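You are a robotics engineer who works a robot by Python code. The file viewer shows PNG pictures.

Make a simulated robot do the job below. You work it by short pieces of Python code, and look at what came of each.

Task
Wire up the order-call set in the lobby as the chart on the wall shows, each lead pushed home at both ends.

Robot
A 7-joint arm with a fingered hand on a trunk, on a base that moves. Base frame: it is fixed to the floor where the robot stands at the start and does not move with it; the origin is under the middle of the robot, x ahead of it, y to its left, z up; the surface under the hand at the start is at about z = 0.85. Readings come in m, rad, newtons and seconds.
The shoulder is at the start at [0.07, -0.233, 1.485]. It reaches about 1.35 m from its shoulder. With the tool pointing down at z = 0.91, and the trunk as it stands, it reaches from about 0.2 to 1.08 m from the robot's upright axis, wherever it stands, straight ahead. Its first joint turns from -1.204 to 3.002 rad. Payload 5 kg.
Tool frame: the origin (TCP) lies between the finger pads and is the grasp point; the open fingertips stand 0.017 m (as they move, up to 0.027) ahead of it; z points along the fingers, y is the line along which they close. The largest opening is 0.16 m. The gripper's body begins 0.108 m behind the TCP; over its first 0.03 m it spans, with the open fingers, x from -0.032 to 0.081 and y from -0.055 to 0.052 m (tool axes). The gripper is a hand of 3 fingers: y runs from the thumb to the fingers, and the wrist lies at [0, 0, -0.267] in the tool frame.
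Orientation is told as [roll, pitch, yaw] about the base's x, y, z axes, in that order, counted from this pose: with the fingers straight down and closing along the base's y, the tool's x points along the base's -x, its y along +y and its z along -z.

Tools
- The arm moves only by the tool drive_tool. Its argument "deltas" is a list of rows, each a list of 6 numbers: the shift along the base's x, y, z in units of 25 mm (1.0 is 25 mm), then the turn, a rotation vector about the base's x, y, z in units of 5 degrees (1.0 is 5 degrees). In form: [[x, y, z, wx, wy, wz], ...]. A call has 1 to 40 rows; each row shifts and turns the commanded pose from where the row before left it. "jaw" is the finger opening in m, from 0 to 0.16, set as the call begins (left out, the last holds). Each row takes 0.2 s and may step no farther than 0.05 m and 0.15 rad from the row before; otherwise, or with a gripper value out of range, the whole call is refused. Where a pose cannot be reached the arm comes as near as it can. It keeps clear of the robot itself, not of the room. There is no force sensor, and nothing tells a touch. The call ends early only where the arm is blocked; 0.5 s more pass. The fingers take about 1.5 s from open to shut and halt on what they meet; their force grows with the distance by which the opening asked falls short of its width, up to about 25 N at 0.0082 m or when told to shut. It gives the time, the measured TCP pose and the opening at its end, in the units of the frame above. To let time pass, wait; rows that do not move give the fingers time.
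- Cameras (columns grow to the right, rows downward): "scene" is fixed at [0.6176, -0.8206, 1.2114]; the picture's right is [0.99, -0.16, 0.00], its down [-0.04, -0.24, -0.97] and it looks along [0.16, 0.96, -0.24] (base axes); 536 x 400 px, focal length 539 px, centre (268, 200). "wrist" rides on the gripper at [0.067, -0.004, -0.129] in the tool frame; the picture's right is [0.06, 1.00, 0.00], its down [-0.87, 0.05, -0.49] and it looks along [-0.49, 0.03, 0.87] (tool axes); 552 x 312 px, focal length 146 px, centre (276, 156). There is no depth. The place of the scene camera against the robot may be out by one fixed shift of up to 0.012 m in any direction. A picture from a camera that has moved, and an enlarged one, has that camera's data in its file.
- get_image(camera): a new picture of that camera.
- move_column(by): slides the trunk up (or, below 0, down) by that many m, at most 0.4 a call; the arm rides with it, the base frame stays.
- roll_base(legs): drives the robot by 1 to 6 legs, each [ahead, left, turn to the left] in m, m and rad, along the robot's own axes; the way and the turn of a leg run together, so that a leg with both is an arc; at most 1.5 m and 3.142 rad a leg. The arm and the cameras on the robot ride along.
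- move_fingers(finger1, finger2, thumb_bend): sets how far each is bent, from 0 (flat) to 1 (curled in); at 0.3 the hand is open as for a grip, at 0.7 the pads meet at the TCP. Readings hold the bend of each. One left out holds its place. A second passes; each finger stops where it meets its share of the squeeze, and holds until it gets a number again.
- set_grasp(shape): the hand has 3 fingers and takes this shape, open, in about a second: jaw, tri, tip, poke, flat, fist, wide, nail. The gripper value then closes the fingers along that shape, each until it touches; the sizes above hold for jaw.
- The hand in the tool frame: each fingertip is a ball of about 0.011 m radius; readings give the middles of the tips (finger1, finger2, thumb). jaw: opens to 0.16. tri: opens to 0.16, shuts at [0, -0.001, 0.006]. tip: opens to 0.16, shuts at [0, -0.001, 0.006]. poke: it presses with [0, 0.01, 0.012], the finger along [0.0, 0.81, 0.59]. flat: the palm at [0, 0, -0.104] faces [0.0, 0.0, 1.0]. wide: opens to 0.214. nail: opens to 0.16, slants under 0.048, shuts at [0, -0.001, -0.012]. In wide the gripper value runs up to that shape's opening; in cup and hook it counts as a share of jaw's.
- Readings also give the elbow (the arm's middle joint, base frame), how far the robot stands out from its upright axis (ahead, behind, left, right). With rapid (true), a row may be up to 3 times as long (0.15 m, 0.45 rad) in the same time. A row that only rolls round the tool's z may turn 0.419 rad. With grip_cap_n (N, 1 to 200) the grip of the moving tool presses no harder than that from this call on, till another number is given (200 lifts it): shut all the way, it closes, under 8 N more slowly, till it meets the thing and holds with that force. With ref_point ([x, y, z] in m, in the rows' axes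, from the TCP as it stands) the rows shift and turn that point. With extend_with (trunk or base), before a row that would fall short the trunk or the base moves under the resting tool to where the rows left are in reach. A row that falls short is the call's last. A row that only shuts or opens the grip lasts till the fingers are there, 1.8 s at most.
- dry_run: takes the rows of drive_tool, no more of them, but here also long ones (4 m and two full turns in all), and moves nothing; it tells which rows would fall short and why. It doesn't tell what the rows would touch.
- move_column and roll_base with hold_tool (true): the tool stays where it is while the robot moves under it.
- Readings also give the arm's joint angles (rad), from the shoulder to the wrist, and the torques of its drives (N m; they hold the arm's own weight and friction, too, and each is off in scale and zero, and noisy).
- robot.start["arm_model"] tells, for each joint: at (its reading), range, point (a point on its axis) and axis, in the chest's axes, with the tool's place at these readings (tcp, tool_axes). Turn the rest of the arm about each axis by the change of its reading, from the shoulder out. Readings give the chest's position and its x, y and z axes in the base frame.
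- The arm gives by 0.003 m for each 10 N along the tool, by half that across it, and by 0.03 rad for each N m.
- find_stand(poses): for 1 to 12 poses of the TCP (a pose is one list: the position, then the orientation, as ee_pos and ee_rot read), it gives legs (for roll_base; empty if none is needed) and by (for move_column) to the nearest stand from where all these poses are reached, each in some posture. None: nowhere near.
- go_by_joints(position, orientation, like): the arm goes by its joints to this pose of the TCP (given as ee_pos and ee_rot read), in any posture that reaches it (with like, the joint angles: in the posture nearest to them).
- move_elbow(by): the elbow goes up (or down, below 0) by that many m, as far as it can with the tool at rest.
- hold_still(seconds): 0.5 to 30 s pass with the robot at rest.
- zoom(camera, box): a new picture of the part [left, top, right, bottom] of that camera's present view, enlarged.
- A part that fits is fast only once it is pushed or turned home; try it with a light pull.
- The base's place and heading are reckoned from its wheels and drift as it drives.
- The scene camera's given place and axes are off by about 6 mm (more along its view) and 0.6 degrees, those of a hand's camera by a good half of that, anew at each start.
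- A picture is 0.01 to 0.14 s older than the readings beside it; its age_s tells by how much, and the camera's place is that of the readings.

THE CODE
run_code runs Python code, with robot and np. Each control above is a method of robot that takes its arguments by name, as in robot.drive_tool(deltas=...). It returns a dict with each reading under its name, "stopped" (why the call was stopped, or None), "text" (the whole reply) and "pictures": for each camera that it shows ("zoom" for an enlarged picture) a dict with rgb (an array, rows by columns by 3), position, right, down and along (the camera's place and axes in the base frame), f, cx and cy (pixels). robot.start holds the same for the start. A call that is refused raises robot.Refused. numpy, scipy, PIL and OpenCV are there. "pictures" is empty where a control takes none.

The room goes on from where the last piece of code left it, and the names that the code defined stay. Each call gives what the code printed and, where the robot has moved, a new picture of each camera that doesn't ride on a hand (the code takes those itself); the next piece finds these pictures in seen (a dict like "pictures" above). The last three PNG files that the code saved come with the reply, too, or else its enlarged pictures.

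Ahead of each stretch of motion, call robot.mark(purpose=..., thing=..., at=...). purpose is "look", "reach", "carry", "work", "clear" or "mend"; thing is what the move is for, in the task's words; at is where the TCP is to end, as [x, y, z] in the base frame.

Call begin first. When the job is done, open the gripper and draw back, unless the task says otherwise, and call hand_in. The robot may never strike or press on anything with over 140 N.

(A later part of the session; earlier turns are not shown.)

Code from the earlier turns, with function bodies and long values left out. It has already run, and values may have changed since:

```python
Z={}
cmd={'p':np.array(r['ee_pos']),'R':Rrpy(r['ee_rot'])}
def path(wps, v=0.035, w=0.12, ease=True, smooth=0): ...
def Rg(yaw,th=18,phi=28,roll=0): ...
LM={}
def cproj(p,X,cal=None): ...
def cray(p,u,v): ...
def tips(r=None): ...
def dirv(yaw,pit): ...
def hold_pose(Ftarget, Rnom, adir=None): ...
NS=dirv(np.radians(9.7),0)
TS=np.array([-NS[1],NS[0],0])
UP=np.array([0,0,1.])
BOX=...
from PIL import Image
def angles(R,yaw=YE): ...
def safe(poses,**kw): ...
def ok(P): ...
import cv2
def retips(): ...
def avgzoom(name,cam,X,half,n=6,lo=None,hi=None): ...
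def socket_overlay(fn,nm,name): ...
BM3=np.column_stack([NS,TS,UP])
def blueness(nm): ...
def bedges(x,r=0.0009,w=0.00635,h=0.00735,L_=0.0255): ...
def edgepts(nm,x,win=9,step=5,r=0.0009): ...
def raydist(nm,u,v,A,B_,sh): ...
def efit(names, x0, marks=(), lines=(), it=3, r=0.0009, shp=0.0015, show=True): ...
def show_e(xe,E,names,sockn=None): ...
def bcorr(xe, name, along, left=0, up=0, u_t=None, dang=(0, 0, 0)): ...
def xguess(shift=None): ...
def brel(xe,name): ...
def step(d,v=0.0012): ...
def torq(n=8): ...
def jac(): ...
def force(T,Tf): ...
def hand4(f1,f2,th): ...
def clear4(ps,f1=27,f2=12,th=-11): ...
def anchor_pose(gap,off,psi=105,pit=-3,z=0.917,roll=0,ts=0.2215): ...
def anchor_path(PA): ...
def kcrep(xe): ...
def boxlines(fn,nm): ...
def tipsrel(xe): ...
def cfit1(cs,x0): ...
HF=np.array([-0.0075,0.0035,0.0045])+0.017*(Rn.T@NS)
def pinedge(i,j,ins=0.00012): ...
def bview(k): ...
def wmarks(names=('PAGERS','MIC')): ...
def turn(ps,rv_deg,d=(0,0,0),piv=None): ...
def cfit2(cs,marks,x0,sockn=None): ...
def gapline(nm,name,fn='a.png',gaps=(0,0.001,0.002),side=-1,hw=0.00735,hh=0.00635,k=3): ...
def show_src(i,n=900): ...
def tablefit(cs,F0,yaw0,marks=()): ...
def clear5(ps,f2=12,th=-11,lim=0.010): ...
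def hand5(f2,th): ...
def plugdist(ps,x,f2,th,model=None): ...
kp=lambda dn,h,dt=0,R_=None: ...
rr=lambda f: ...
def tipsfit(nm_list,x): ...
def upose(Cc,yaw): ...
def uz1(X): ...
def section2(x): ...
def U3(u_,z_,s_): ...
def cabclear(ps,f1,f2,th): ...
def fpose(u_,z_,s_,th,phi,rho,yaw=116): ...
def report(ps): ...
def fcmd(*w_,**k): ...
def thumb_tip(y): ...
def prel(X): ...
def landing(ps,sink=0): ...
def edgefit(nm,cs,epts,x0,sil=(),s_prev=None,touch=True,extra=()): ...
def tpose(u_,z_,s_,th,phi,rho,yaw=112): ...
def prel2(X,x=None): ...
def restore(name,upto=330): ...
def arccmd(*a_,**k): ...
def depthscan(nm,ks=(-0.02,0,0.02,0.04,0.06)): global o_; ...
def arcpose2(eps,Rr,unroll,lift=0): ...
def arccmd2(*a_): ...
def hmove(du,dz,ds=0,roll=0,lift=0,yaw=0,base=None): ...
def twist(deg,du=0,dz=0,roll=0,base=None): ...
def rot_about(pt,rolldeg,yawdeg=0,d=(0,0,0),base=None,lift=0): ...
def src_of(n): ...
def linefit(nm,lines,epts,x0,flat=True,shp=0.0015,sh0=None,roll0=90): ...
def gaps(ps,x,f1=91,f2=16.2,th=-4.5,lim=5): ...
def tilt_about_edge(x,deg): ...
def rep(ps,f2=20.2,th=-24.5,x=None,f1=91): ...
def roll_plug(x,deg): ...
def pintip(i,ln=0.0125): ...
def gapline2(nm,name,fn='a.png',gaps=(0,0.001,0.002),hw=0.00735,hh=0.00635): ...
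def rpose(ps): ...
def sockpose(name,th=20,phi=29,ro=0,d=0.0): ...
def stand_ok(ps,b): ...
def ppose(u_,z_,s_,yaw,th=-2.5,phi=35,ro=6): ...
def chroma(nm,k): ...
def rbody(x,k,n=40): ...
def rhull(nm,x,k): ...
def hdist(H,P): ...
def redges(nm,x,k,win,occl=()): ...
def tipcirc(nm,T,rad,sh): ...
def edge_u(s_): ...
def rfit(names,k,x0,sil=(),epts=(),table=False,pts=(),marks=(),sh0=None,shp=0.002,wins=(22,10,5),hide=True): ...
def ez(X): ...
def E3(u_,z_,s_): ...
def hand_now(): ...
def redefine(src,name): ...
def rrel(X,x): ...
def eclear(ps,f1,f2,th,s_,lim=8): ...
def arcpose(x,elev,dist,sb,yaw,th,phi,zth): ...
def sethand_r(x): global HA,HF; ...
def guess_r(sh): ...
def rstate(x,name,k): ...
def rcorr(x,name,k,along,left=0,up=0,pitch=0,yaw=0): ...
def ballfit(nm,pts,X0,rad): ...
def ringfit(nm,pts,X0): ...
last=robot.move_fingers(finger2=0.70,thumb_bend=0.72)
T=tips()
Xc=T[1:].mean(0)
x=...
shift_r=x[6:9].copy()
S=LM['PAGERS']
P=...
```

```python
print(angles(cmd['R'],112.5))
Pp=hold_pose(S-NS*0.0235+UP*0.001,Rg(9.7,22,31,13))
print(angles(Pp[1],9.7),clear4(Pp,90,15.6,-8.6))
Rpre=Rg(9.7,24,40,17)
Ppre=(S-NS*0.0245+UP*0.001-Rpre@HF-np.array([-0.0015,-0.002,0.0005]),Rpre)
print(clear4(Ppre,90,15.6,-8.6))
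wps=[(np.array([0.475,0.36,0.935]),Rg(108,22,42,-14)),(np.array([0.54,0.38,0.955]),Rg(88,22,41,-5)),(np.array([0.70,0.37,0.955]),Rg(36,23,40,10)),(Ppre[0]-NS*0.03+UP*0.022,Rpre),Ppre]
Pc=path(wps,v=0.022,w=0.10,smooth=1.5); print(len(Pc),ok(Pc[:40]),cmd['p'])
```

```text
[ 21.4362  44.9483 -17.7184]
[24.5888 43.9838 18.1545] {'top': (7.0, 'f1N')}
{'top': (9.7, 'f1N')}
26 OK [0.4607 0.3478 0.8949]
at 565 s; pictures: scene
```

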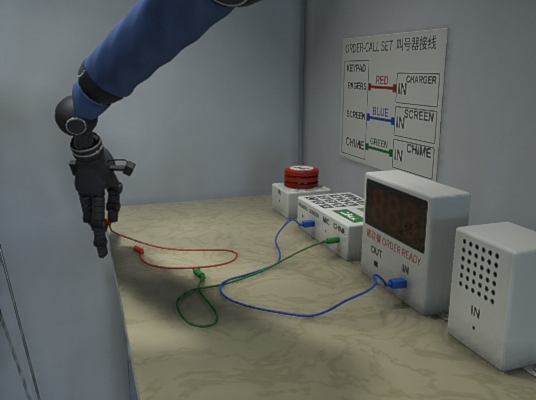

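```python
bad=[]
for p_,R_ in Pc:
    c=clear4((p_,R_),90,15.6,-8.6); f1=p_+R_@np.array([0.0152,0.0905,0.0054])
    bad.append((c['top'][0],float(ez(f1)[0])))
print(bad)
if all(t>5 or u_<-20 for t,u_ in bad):
    robot.mark(purpose='carry',thing='red lead plug to keypad PAGERS',at=[float(v) for v in Ppre[0]])
    safe(Pc)
    print(last['bend'],last['fingertips']); retips()
    T=tips(); Xc=T[1:].mean(0)+NS*0.012
    avgzoom('w_r','wrist',Xc,46,4); avgzoom('s_r2','scene',Xc,30,6)
```

```text
[(-10.1, -16.4), (3.4, -15.4), (17.9, -10.1), (29.8, -4.8), (38.0, 3.3), (44.8, 12.7), (50.7, 22.6), (53.7, 33.2), (55.2, 44.5), (56.2, 56.4), (57.6, 69.0), (59.1, 82.6), (60.9, 96.8), (62.9, 112.1), (65.1, 128.0), (66.9, 144.9), (66.9, 163.0), (63.3, 181.9), (57.7, 201.5), (51.4, 221.8), (45.2, 242.4), (39.0, 263.6), (31.5, 285.3), (22.2, 303.5), (13.9, 315.0), (9.7, 320.7)]
at 565 s; pictures: none, as the robot has not moved
```

```python
wps[0]=(np.array([0.468,0.358,0.938]),wps[0][1])
Pc=path(wps,v=0.022,w=0.10,smooth=1.5)
robot.mark(purpose='carry',thing='red lead plug to keypad PAGERS',at=[float(v) for v in Ppre[0]])
safe(Pc)
print(last['bend'],last['fingertips']); retips()
T=tips(); Xc=T[1:].mean(0)+NS*0.012
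avgzoom('w_r','wrist',Xc,46,4); avgzoom('s_r2','scene',Xc,30,6)
```

```text
err mm [0.7 1.2 1.1] deg [-0.23 -0.55 -0.23]
[0.3, 0.66, 0.71] [[0.0152, 0.0905, 0.0054], [-0.0148, 0.0159, 0.0095], [-0.0001, -0.0071, 0.0026]]
tips [[14.7, 90.9, 5.9], [-15.8, 16.1, 9.4], [-0.9, -6.9, 1.4]]
at 571 s; pictures: scene, w_r.png, s_r2.png
```

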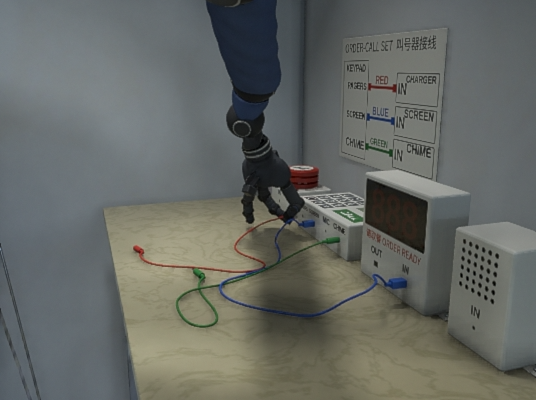

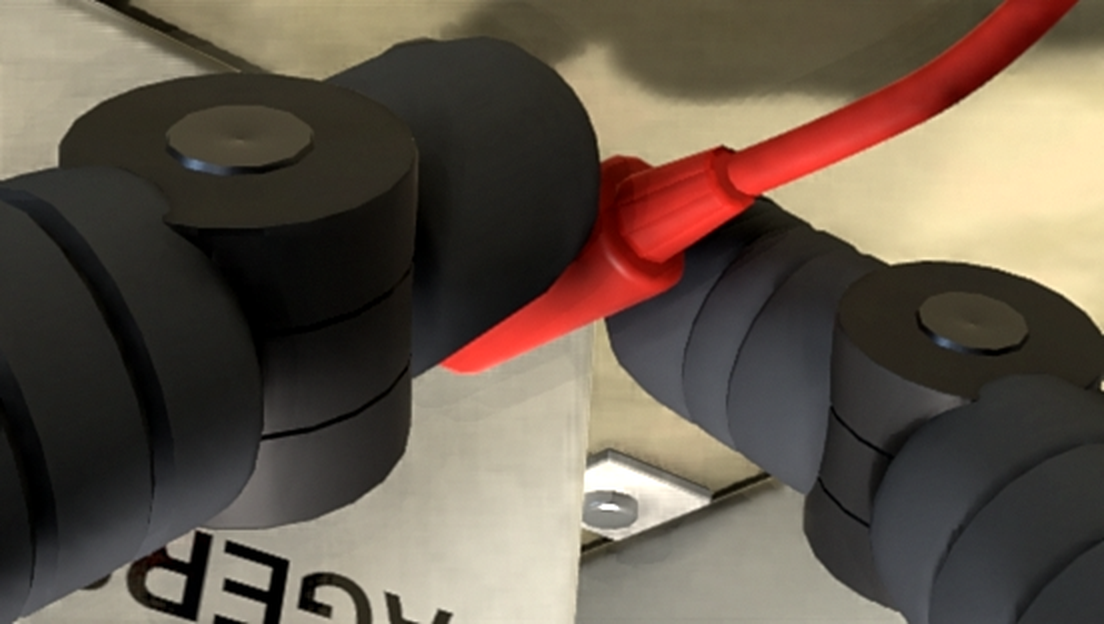

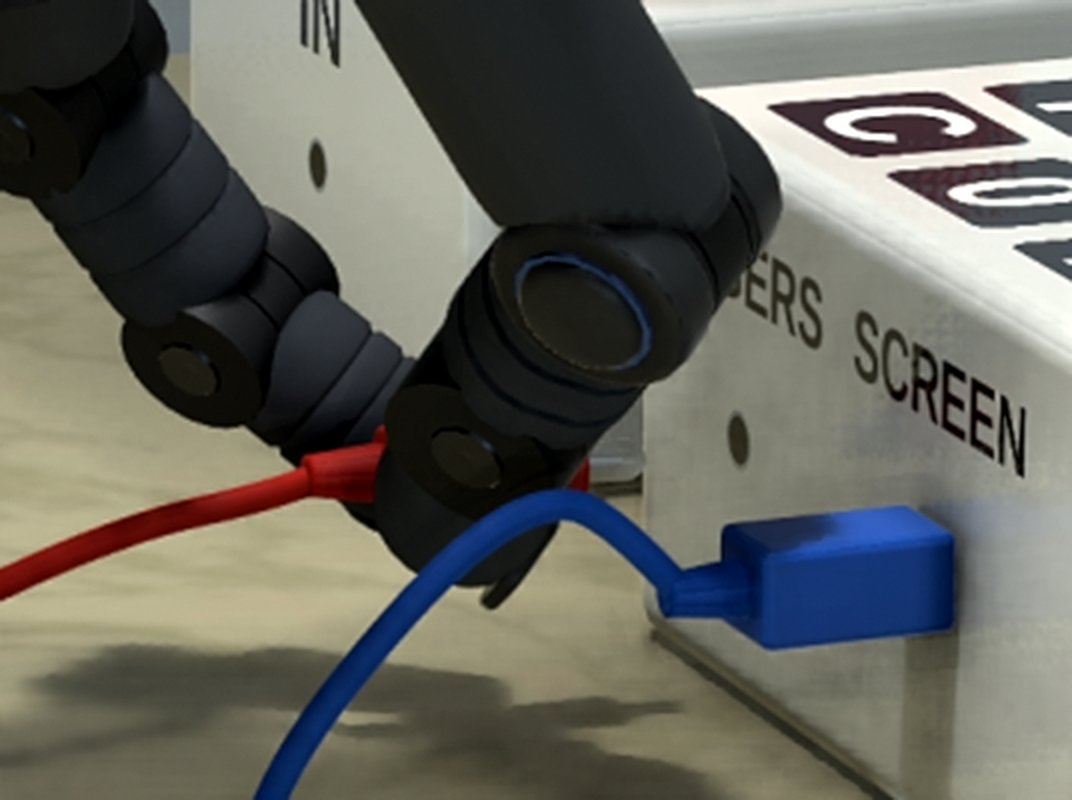

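```python
robot.mark(purpose='carry',thing='red lead plug to keypad PAGERS (centre the pinch)',at=[float(v) for v in cmd['p']])
last=robot.move_fingers(finger2=0.712,thumb_bend=0.70)
print(last['bend'],last['fingertips']); retips()
avgzoom('w_r','wrist',Xc,46,4); avgzoom('s_r2','scene',Xc,30,6)
```

```text
[0.3, 0.67, 0.69] [[0.0152, 0.0905, 0.0054], [-0.0148, 0.0156, 0.0062], [-0.0003, -0.01, 0.0024]]
tips [[14.7, 90.9, 5.9], [-15.7, 18.2, 6.4], [-0.8, -6.9, 0.3]]
at 572 s; pictures: scene, w_r.png, s_r2.png
```

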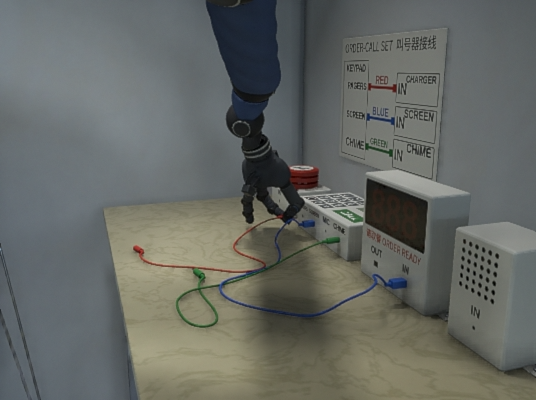

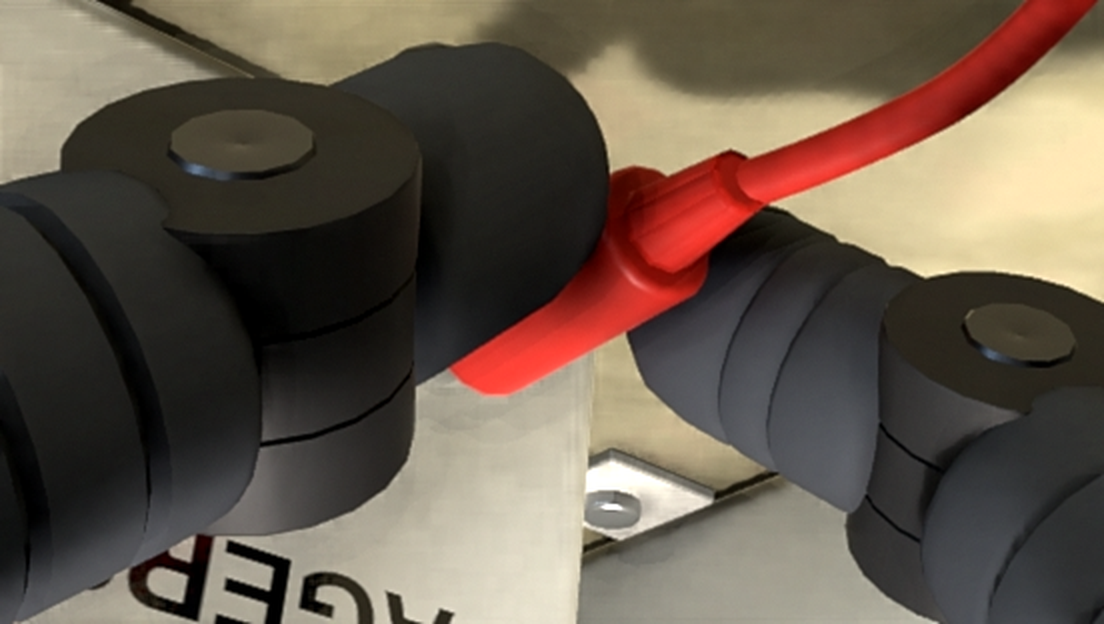

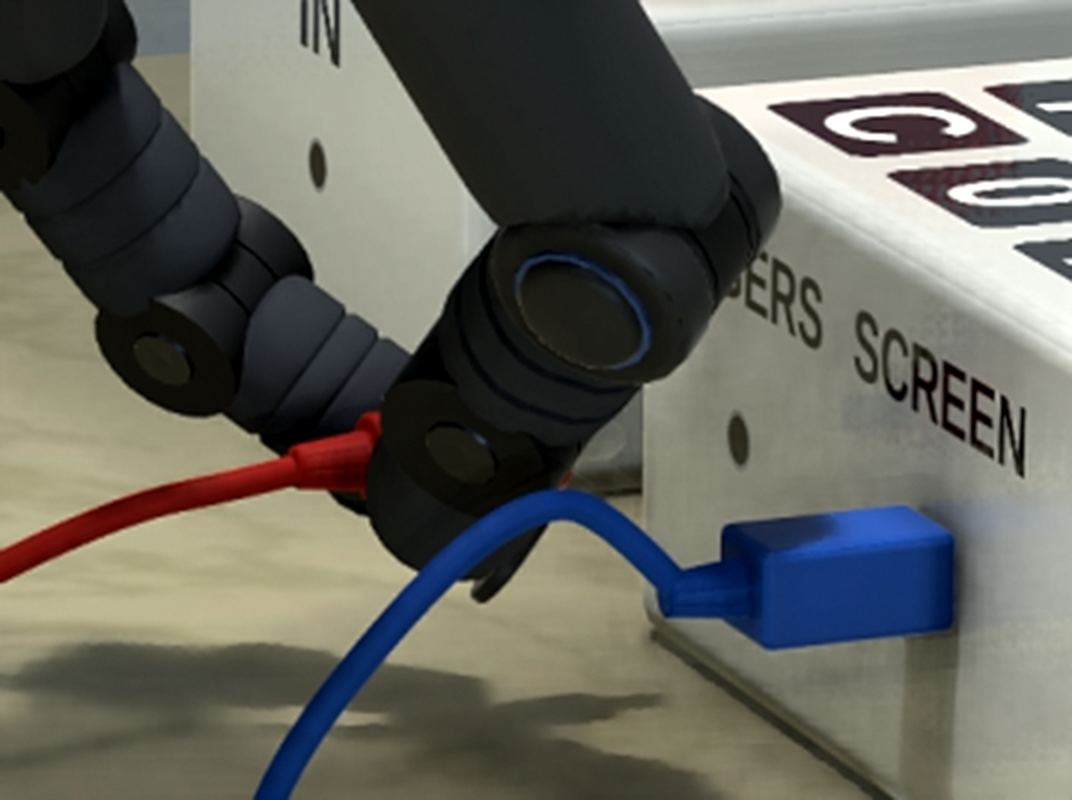

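```python
for i in range(3):
    last=robot.hold_still(seconds=0.5)
    print(last['clock'],last['bend'],last['fingertips'][1:])
retips()
avgzoom('w_r','wrist',Xc,46,4); avgzoom('s_r2','scene',Xc,30,6)
```

```text
573.0 [0.3, 0.66, 0.72] [[-0.0155, 0.0187, 0.0074], [0.0005, -0.0053, 0.0024]]
573.5 [0.3, 0.66, 0.72] [[-0.0155, 0.0187, 0.0074], [0.0005, -0.0053, 0.0024]]
574.0 [0.3, 0.66, 0.72] [[-0.0155, 0.0187, 0.0074], [0.0005, -0.0053, 0.0024]]
tips [[14.7, 90.9, 5.9], [-15.8, 19.1, 6.4], [-0.8, -6.0, 1.3]]
at 574 s; pictures: scene, w_r.png, s_r2.png
```

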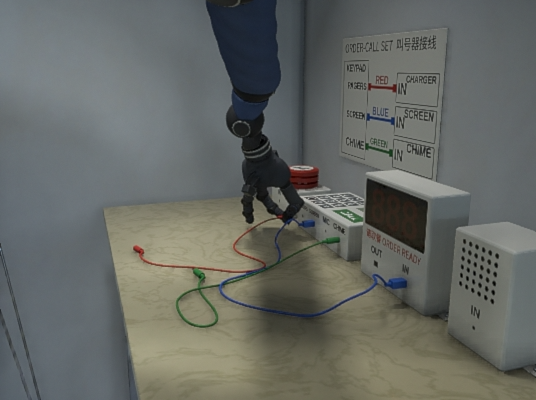

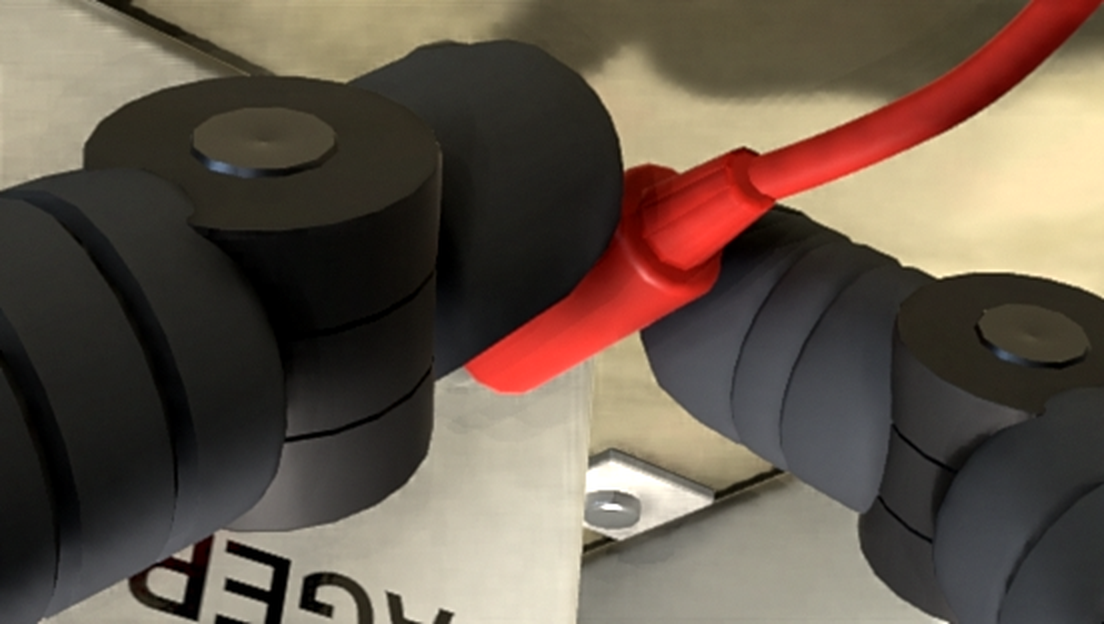

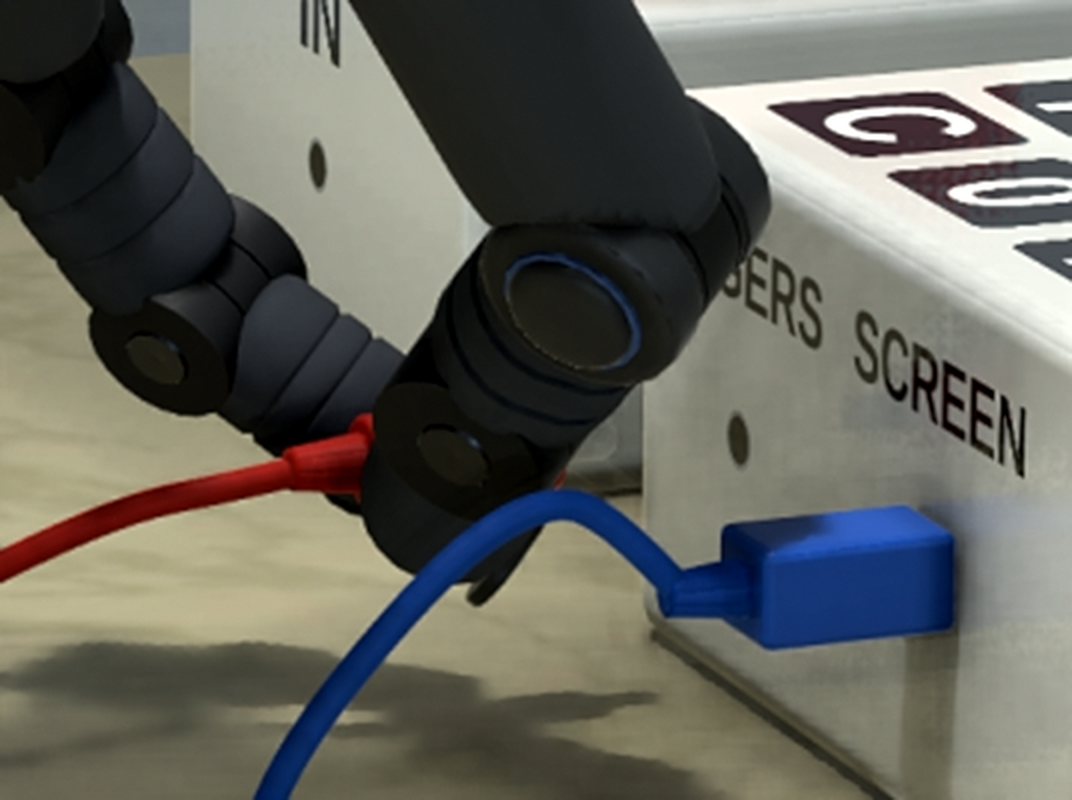

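```python
x0=guess_r(np.array([-0.001,0.001,0.0])); p,R=hand_now(); x0[:3]+=R@np.array([0,0.003,-0.001])
avgzoom('w_f','wrist',Xc,110,3)
x,Tw,tj=rfit(['w_r','s_r2'],'r',x0,table=False,wins=(35,25,15,8,5),shp=0.002,sil=[('w_r',2,623,180),('w_r',2,608,115),('w_r',2,560,60),('w_r',2,590,275),('w_r',1,641,335),('w_r',1,657,382)],pts=[('s_r2',-0.0353,288,470)])
rstate(x,'PAGERS','r')
```

```text
n {'w_r': 42, 's_r2': 3} rms 0.70 yaw/pitch [12.2 -0.7] shift [-0.7 -0.3 -1.8] tips [[-15.8, 19.3, 6.4], [-0.7, -5.4, 1.3]]
f2 ez [384.5  36.7 457.8] left/up/behind [14.5  0.8 20. ] gap -1.9
th ez [386.1  34.6 428.6] left/up/behind [-14.7  -1.4  19.4] gap -2.8
front [405.   35.7 444.2] s16 [389.1  35.9 443.5]
tip rel [-15.12   5.27   0.03] front [-24.61   4.86   0.15] yaw err 2.5 pitch -0.7
at 574 s; pictures: w_f.png, a.png, b.png
```

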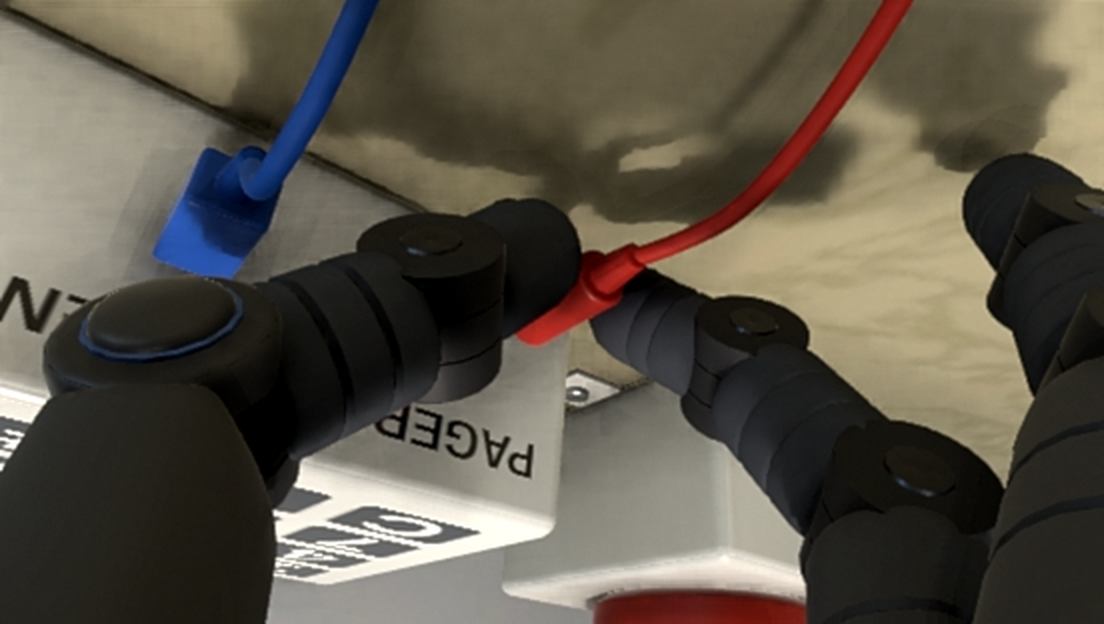

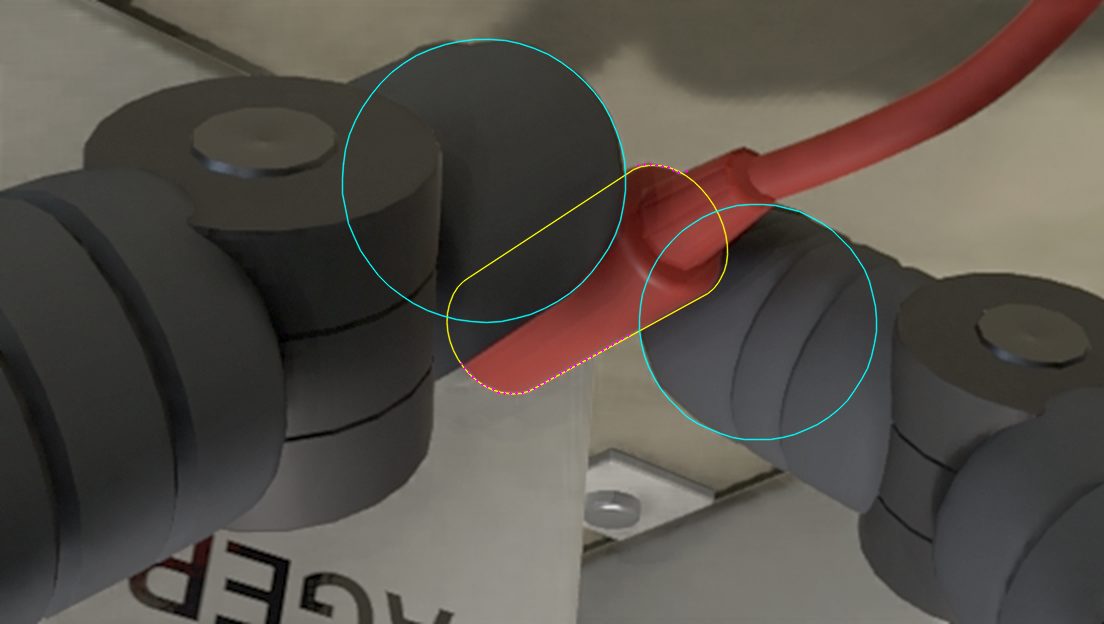

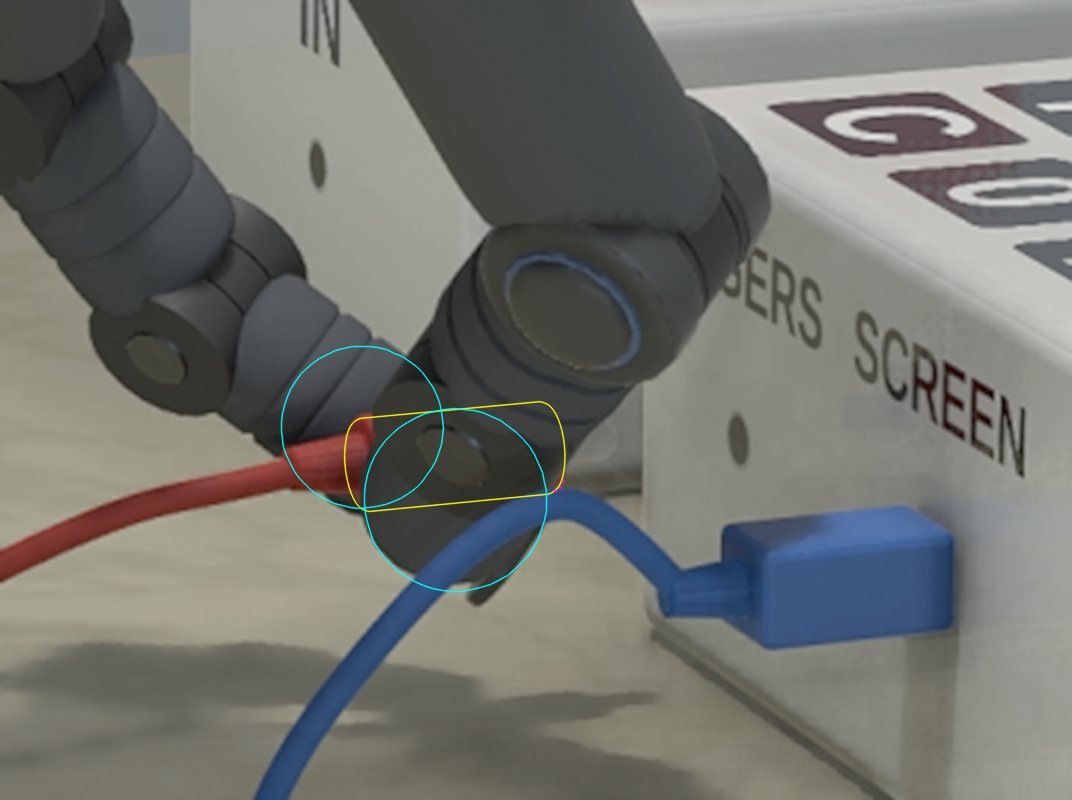

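View /tmp/w_f.png

```text
The path /tmp/w_f.png does not exist. Please provide a valid path.
```

```python
sethand_r(x); shift_r=x[6:9].copy()
for ro in (8,12,16):
    P=hold_pose(S,Rg(9.7,22,37,ro)); print(angles(P[1],9.7).round(1),clear4(P,90,19.2,-5.5))
for nm,pic in Z.items():
    if nm[0]=='w':
        o=np.array(pic['position'])
        if np.linalg.norm(o-S)<0.3:
            uv=cproj(pic,S); H,W=np.asarray(pic['rgb']).shape[:2]
            if 0<uv[0]<2*W and 0<uv[1]<2*H: print(nm,((o-S)@BM3*1000).round(0),uv.round(0),round(pic['f']))
import os; print(os.getcwd())
```

```text
HF [-22.5  -3.8  12.2] HA [-0.712 -0.549  0.438]
[26.  37.7  8.3] {'keypad:th1': 7.4, 'keypad:thN': 4.3, 'keypad:thK1': 5.0, 'keypad:th2': 6.2, 'top': (-2.9, 'f1N')}
[26.  37.7 12.3] {'keypad:th1': 7.4, 'keypad:thN': 4.3, 'keypad:thK2': 5.6, 'keypad:thK1': 5.0, 'keypad:th2': 5.5, 'keypad:th3': 5.7, 'top': (1.6, 'f1N')}
[26.  37.7 16.3] {'keypad:th1': 7.4, 'keypad:thN': 4.3, 'keypad:thK2': 2.4, 'keypad:thK1': 5.0, 'keypad:th2': 5.0, 'keypad:th3': 3.7, 'top': (6.2, 'f1N')}
w_k [-141. -218.  117.] [698. 410.] 673
wP [-130. -134.   94.] [522. 315.] 1346
wkc [-121. -117.   92.] [348. 139.] 672
wL0 [-124. -134.   95.] [505. 314.] 2020
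wi0 [-140. -135.   93.] [782. 603.] 807
w_r [-145.  -79.   81.] [320. 378.] 878
w_p [-131.  -59.   91.] [432. 357.] 1834
w_f [-145.  -79.   81.] [455. 339.] 367
/workdir/runs/start0
at 574 s; pictures: none, as the robot has not moved
```

```python
def showz(nm,fn):
    A=np.asarray(Z[nm]['rgb']).astype(float); lo,hi=np.percentile(A,1),np.percentile(A,99.5)
    im=Image.fromarray(np.clip((A-lo)/(hi-lo)*255,0,255).astype(np.uint8)); im.resize((im.width*2,im.height*2),Image.LANCZOS).save(fn)
showz('w_p','a.png'); showz('wP','b.png'); showz('wL0','c.png')
```

```text
at 574 s; pictures: a.png, b.png, c.png
```

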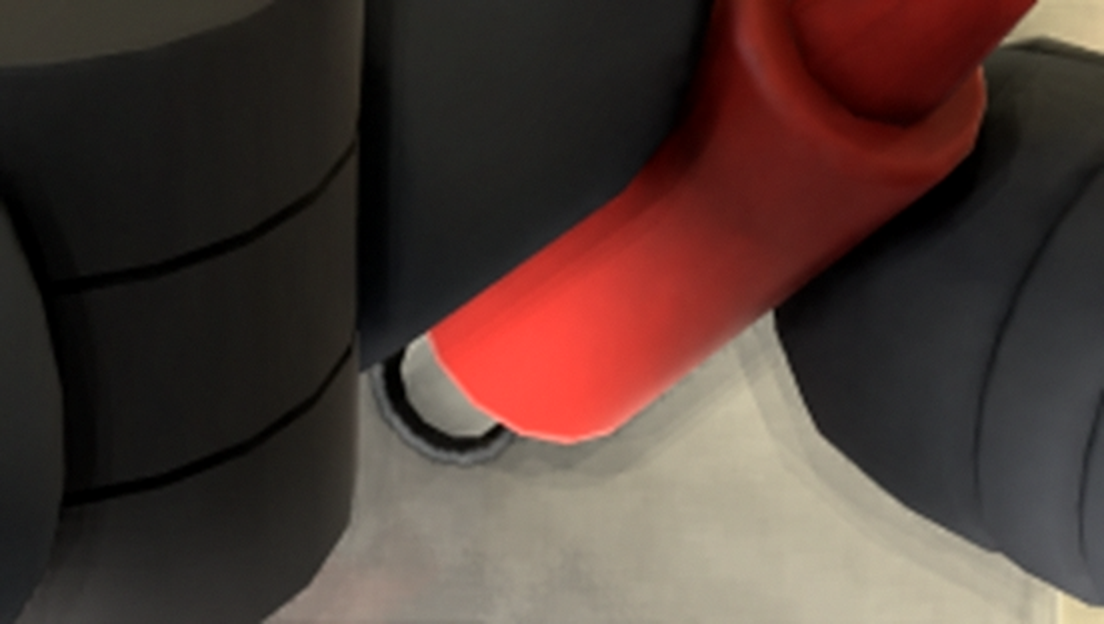

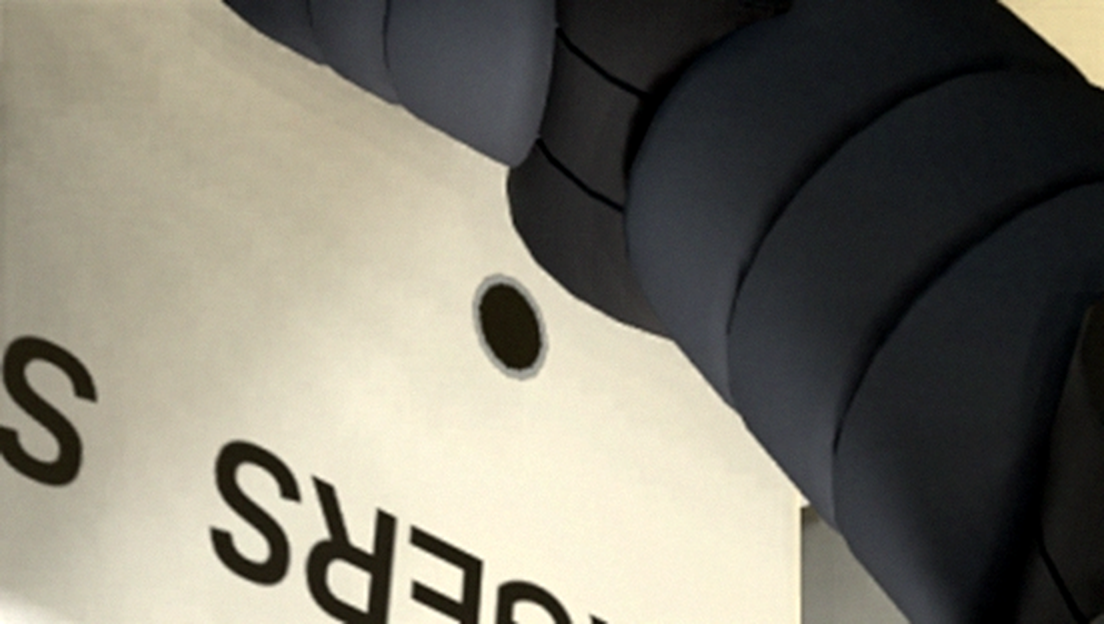

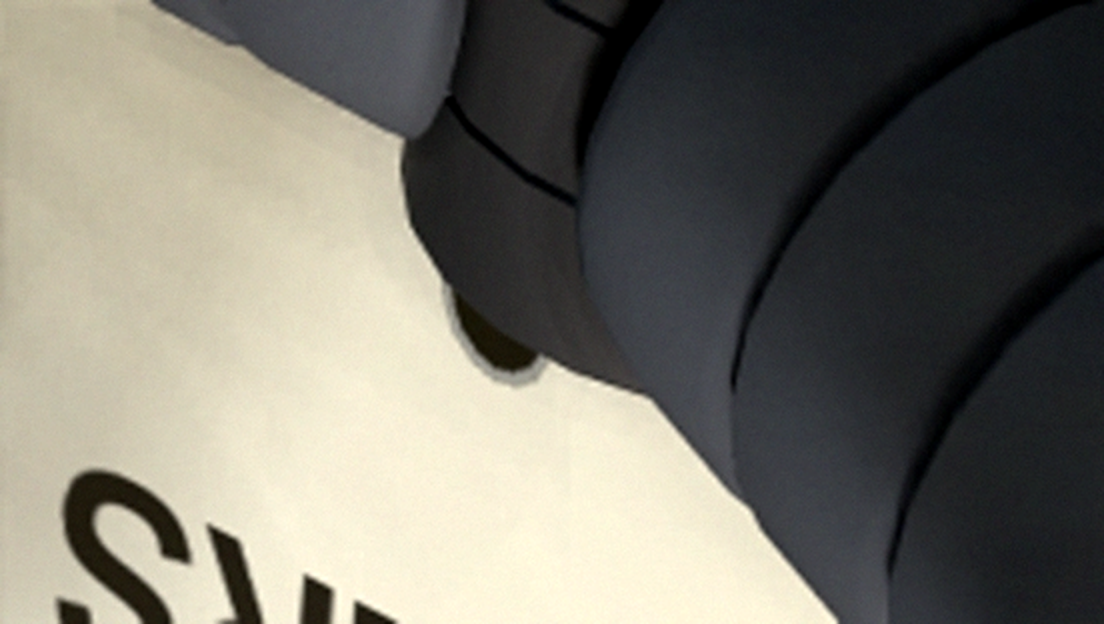

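```python
def onface(nm,u_,v_,S_):
    o0,D=cray(Z[nm],u_,v_); X=o0+D*((S_-o0)@NS)/(D@NS); return X
def rect(nm,S_,off=np.zeros(3),lr=(-35,32),ur=(-8,42),res=0.1):
    ls=np.arange(lr[1],lr[0],-res); us=np.arange(ur[1],ur[0],-res); Lg,Ug=np.meshgrid(ls,us)
    X=S_+off+Lg[...,None]*TS/1000+Ug[...,None]*UP/1000
    # homography from four corners
    c=[(0,0),(0,-1),(-1,-1),(-1,0)]; src=np.float32([[ (j%len(ls)),(i%len(us))] for i,j in c]); dst=np.float32([cproj(Z[nm],X[i,j]) for i,j in c])
    Hm=cv2.getPerspectiveTransform(src,(dst-0.5)/2)
    A=np.asarray(Z[nm]['rgb']).astype(np.float32).mean(2)
    return cv2.warpPerspective(A,Hm,(len(ls),len(us)),flags=cv2.INTER_CUBIC|cv2.WARP_INVERSE_MAP,borderValue=0)
offP=onface('wP',510.5,326.5,S)-S; print('offP',offP@BM3*1000)
avgzoom('w_l','wrist',S+UP*0.022+TS*0.003,40,5)
A1=rect('wP',S,offP); A2=rect('w_l',S)
nrm=lambda A:np.clip(A/np.percentile(A,98)*255,0,255).astype(np.uint8)
Image.fromarray(np.hstack([nrm(A1),nrm(A2)])).save('a.png')
```

```text
offP [ 0.     -1.0973  1.4326]
at 574 s; pictures: w_l.png, a.png
```

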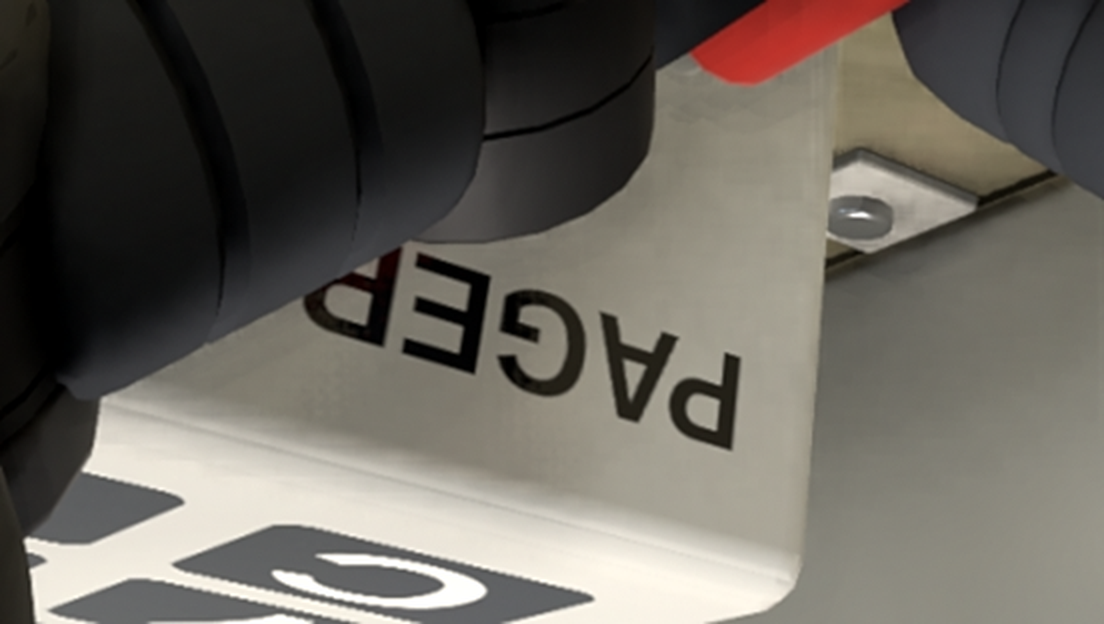

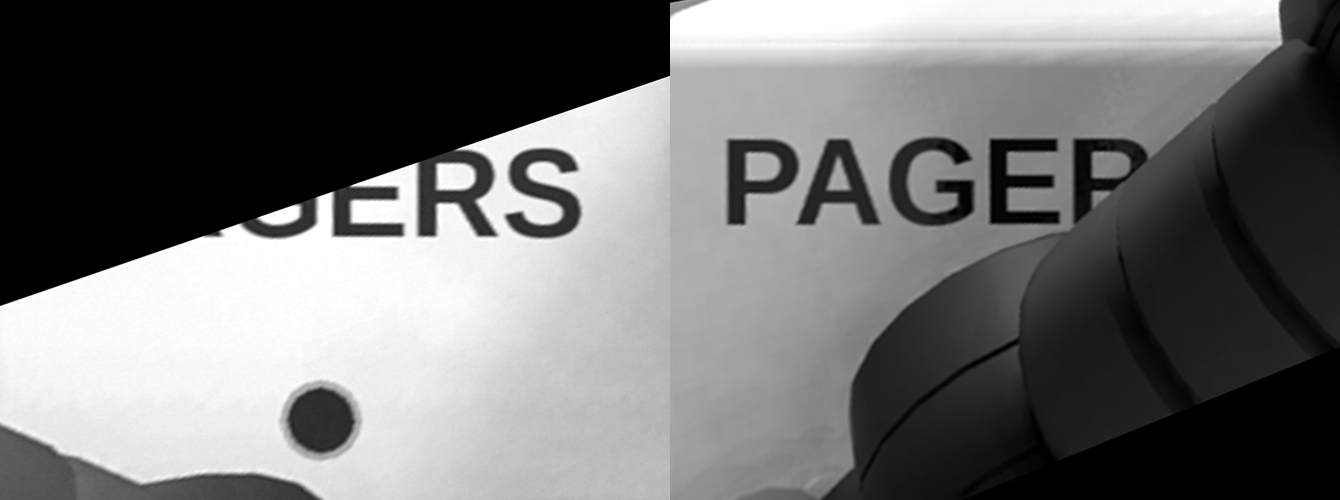

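```python
def subpix(M):
    j,i=np.unravel_index(M.argmax(),M.shape); f=lambda a,b,c:0.5*(a-c)/(a-2*b+c)
    return i+f(*M[j,i-1:i+2]),j+f(*M[j-1:j+2,i]),M[j,i]
# offset of present view against the stored one, on the lower half of E and G
tm=A1[203:245,322:412].copy(); M=cv2.matchTemplate(A2[170:260,290:430],tm,cv2.TM_CCOEFF_NORMED); i,j,q=subpix(M); di,dj=290+i-322,170+j-203; print(di,dj,q)
offL=-TS*di*1e-4-UP*dj*1e-4; print(offL@BM3*1000)
TPL={'PAGERS':(rect('w_l',S,offL),(140,245,60,325))}
def lmark(nm,name,box=None):
    A,b=TPL[name]; b=box or b; S_=LM[name]; B=rect(nm,S_); m=55
    M=cv2.matchTemplate(B[b[0]-m:b[1]+m,max(b[2]-m,0):b[3]+m],A[b[0]:b[1],b[2]:b[3]],cv2.TM_CCOEFF_NORMED); i,j,q=subpix(M)
    di,dj=max(b[2]-m,0)+i-b[2],j-m; off=-TS*di*1e-4-UP*dj*1e-4; uv=cproj(Z[nm],S_+off); print('mark off',(off@BM3*1000).round(2),'q %.2f'%q)
    return (nm,S_,float(uv[0]),float(uv[1]))
mk=lmark('w_l','PAGERS')
print(cproj(Z['s_r2'],S))
SIL=[('w_r',2,623,180),('w_r',2,608,115),('w_r',2,560,60),('w_r',2,590,275),('w_r',1,641,335),('w_r',1,657,382)]
x,Tw,tj=rfit(['w_r','s_r2'],'r',x,table=False,wins=(8,5),shp=0.003,sil=SIL,pts=[('s_r2',-0.0353,288,470)],marks=[mk]*4)
rstate(x,'PAGERS','r')
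print(cproj(Z['s_r2'],x[:3]+dirv(x[3],x[4])*0.00675))
avgzoom('s_p','scene',S-NS*0.012,12,10)
```

```text
-13.433440566062927 -12.412968307733536 0.9878038
[-0.      1.3433  1.2413]
mark off [0.   1.34 1.24] q 1.00
[738.3982 440.8784]
n {'w_r': 42, 's_r2': 3} rms 0.77 yaw/pitch [11.3  0.4] shift [-1.5 -2.7 -0.2] tips [[-15.8, 19.3, 6.4], [-0.7, -5.4, 1.3]]
f2 ez [383.4  38.4 455.7] left/up/behind [13.5  1.8 21.4] gap -2.9
th ez [385.   36.2 426.5] left/up/behind [-15.7  -0.4  20.3] gap -1.9
front [405.   36.7 442.8] s16 [389.   36.6 442.3]
tip rel [-15.13   3.71   1.25] front [-24.63   3.45   1.18] yaw err 1.6 pitch 0.4
[599.7793 436.7333]
at 574 s; pictures: a.png, b.png, s_p.png
```

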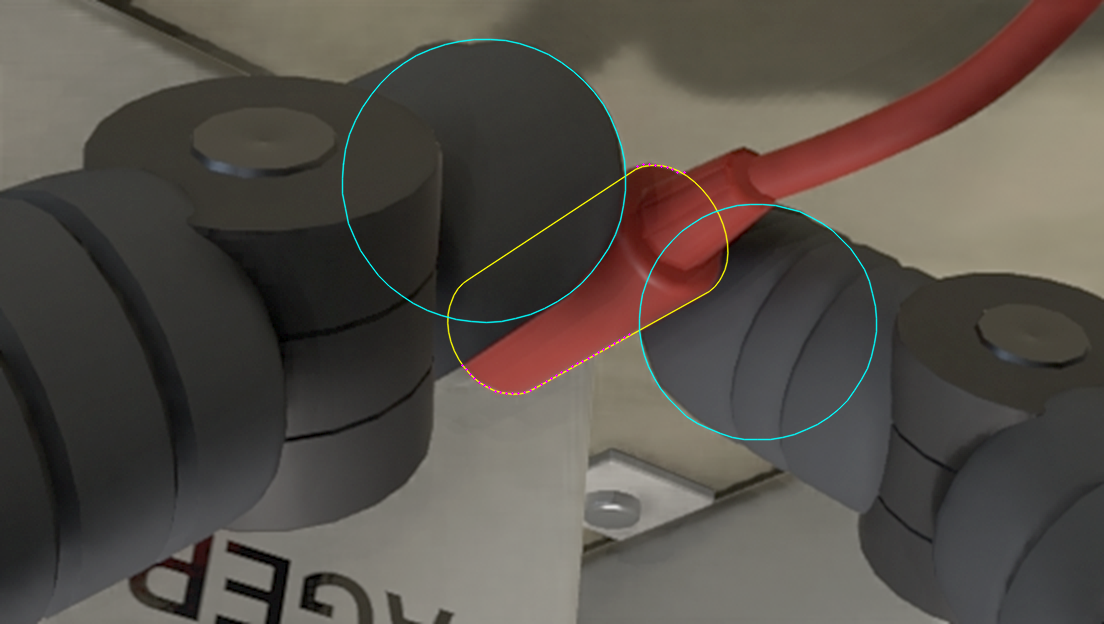

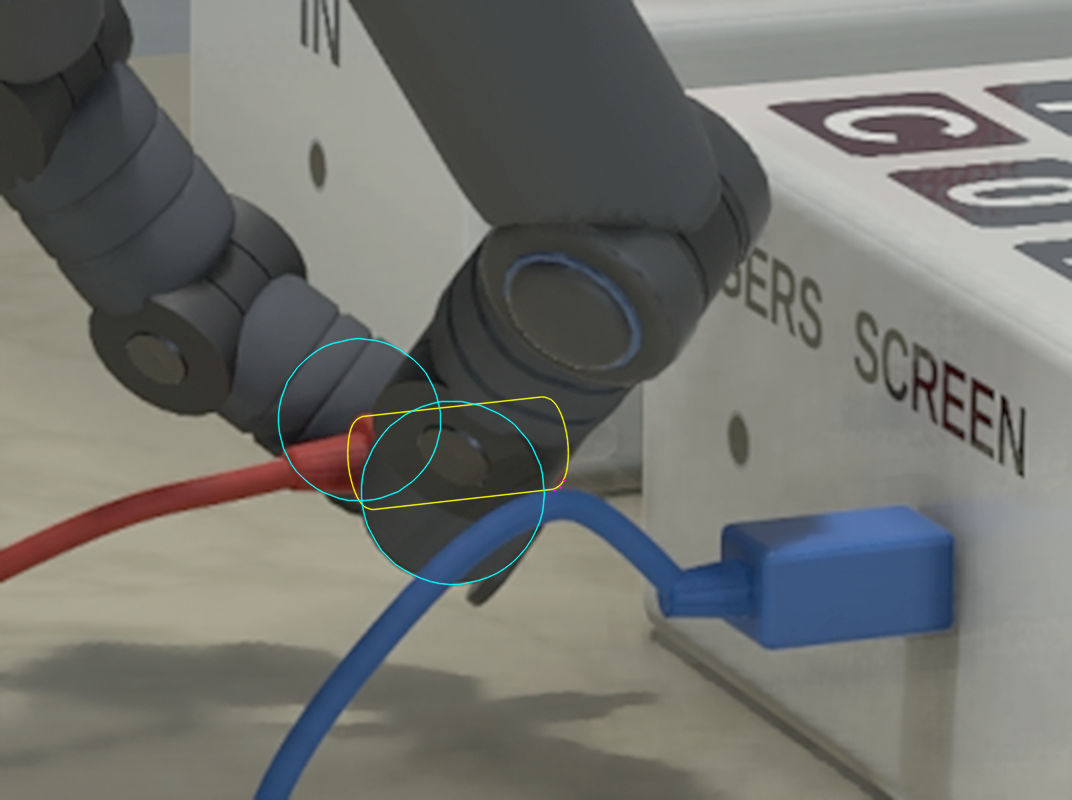

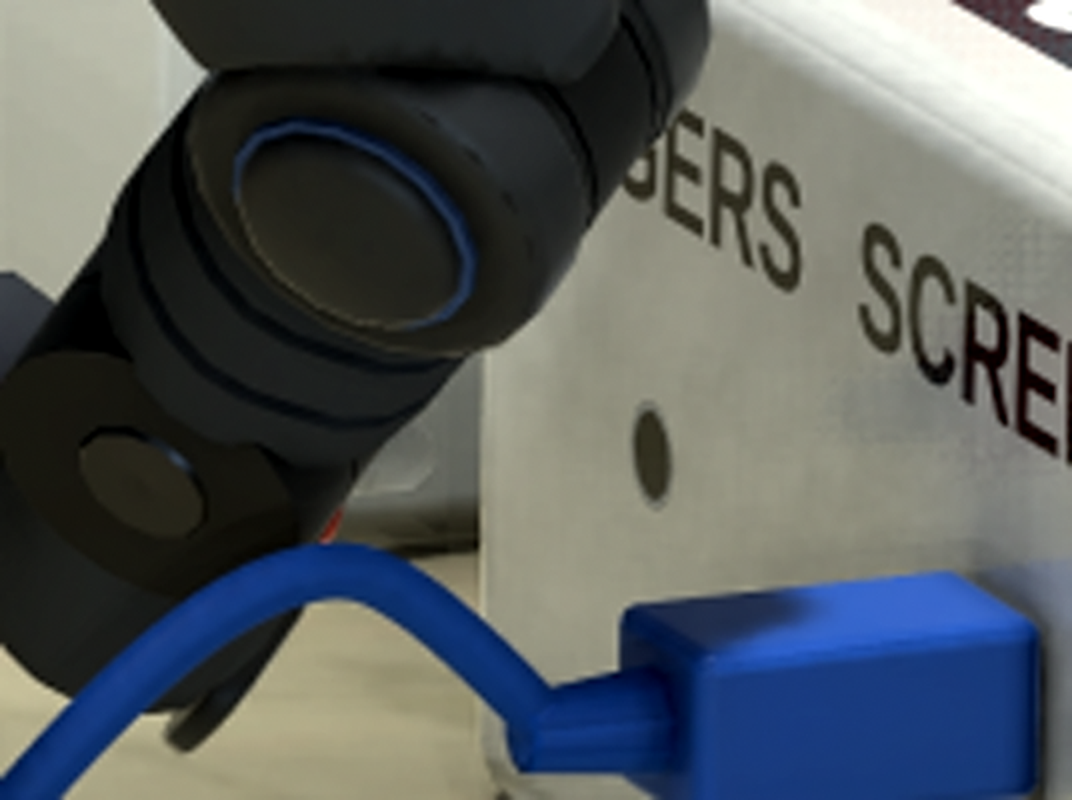

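```python
print(cproj(Z['s_p'],S))
o0,D=cray(Z['s_p'],651,453.5); Sn=o0+D*((S-o0)@D); print((Sn-S)@BM3*1000)
S_old=S.copy(); LM['PAGERS']=Sn; S=Sn
mk=lmark('w_l','PAGERS')
x,Tw,tj=rfit(['w_r'],'r',x,table=False,wins=(8,5),shp=0.003,sil=SIL,pts=[('s_r2',-0.0353,288,470)]+[('s_p',0.00675,398,455)]*2,marks=[mk]*4)
rstate(x,'PAGERS','r'); sethand_r(x); shift_r=x[6:9].copy()
P=rcorr(x,'PAGERS','r',-4.5); print(angles(P[1],9.7), (P[0]-cmd['p'])@BM3*1000)
```

```text
[652.2184 455.6018]
[-0.0676  0.072   0.145 ]
mark off [0.   1.23 1.12] q 1.00
n {'w_r': 41} rms 1.07 yaw/pitch [12.  -0.1] shift [-2.  -2.9  0.1] tips [[-15.8, 19.3, 6.4], [-0.7, -5.4, 1.3]]
f2 ez [382.9  38.7 455.5] left/up/behind [13.5  1.9 21.4] gap -2.9
th ez [384.5  36.6 426.3] left/up/behind [-15.7  -0.3  20.7] gap -1.9
front [404.7  36.8 442.9] s16 [388.7  36.8 442.2]
tip rel [-15.4    3.9    1.12] front [-24.89   3.52   1.13] yaw err 2.3 pitch -0.1
HF [-23.5  -3.7  13.8] HA [-0.716 -0.552  0.427]
[24.707  37.574  15.9995] [10.3877 -2.5252 -1.1478]
at 574 s; pictures: a.png
```

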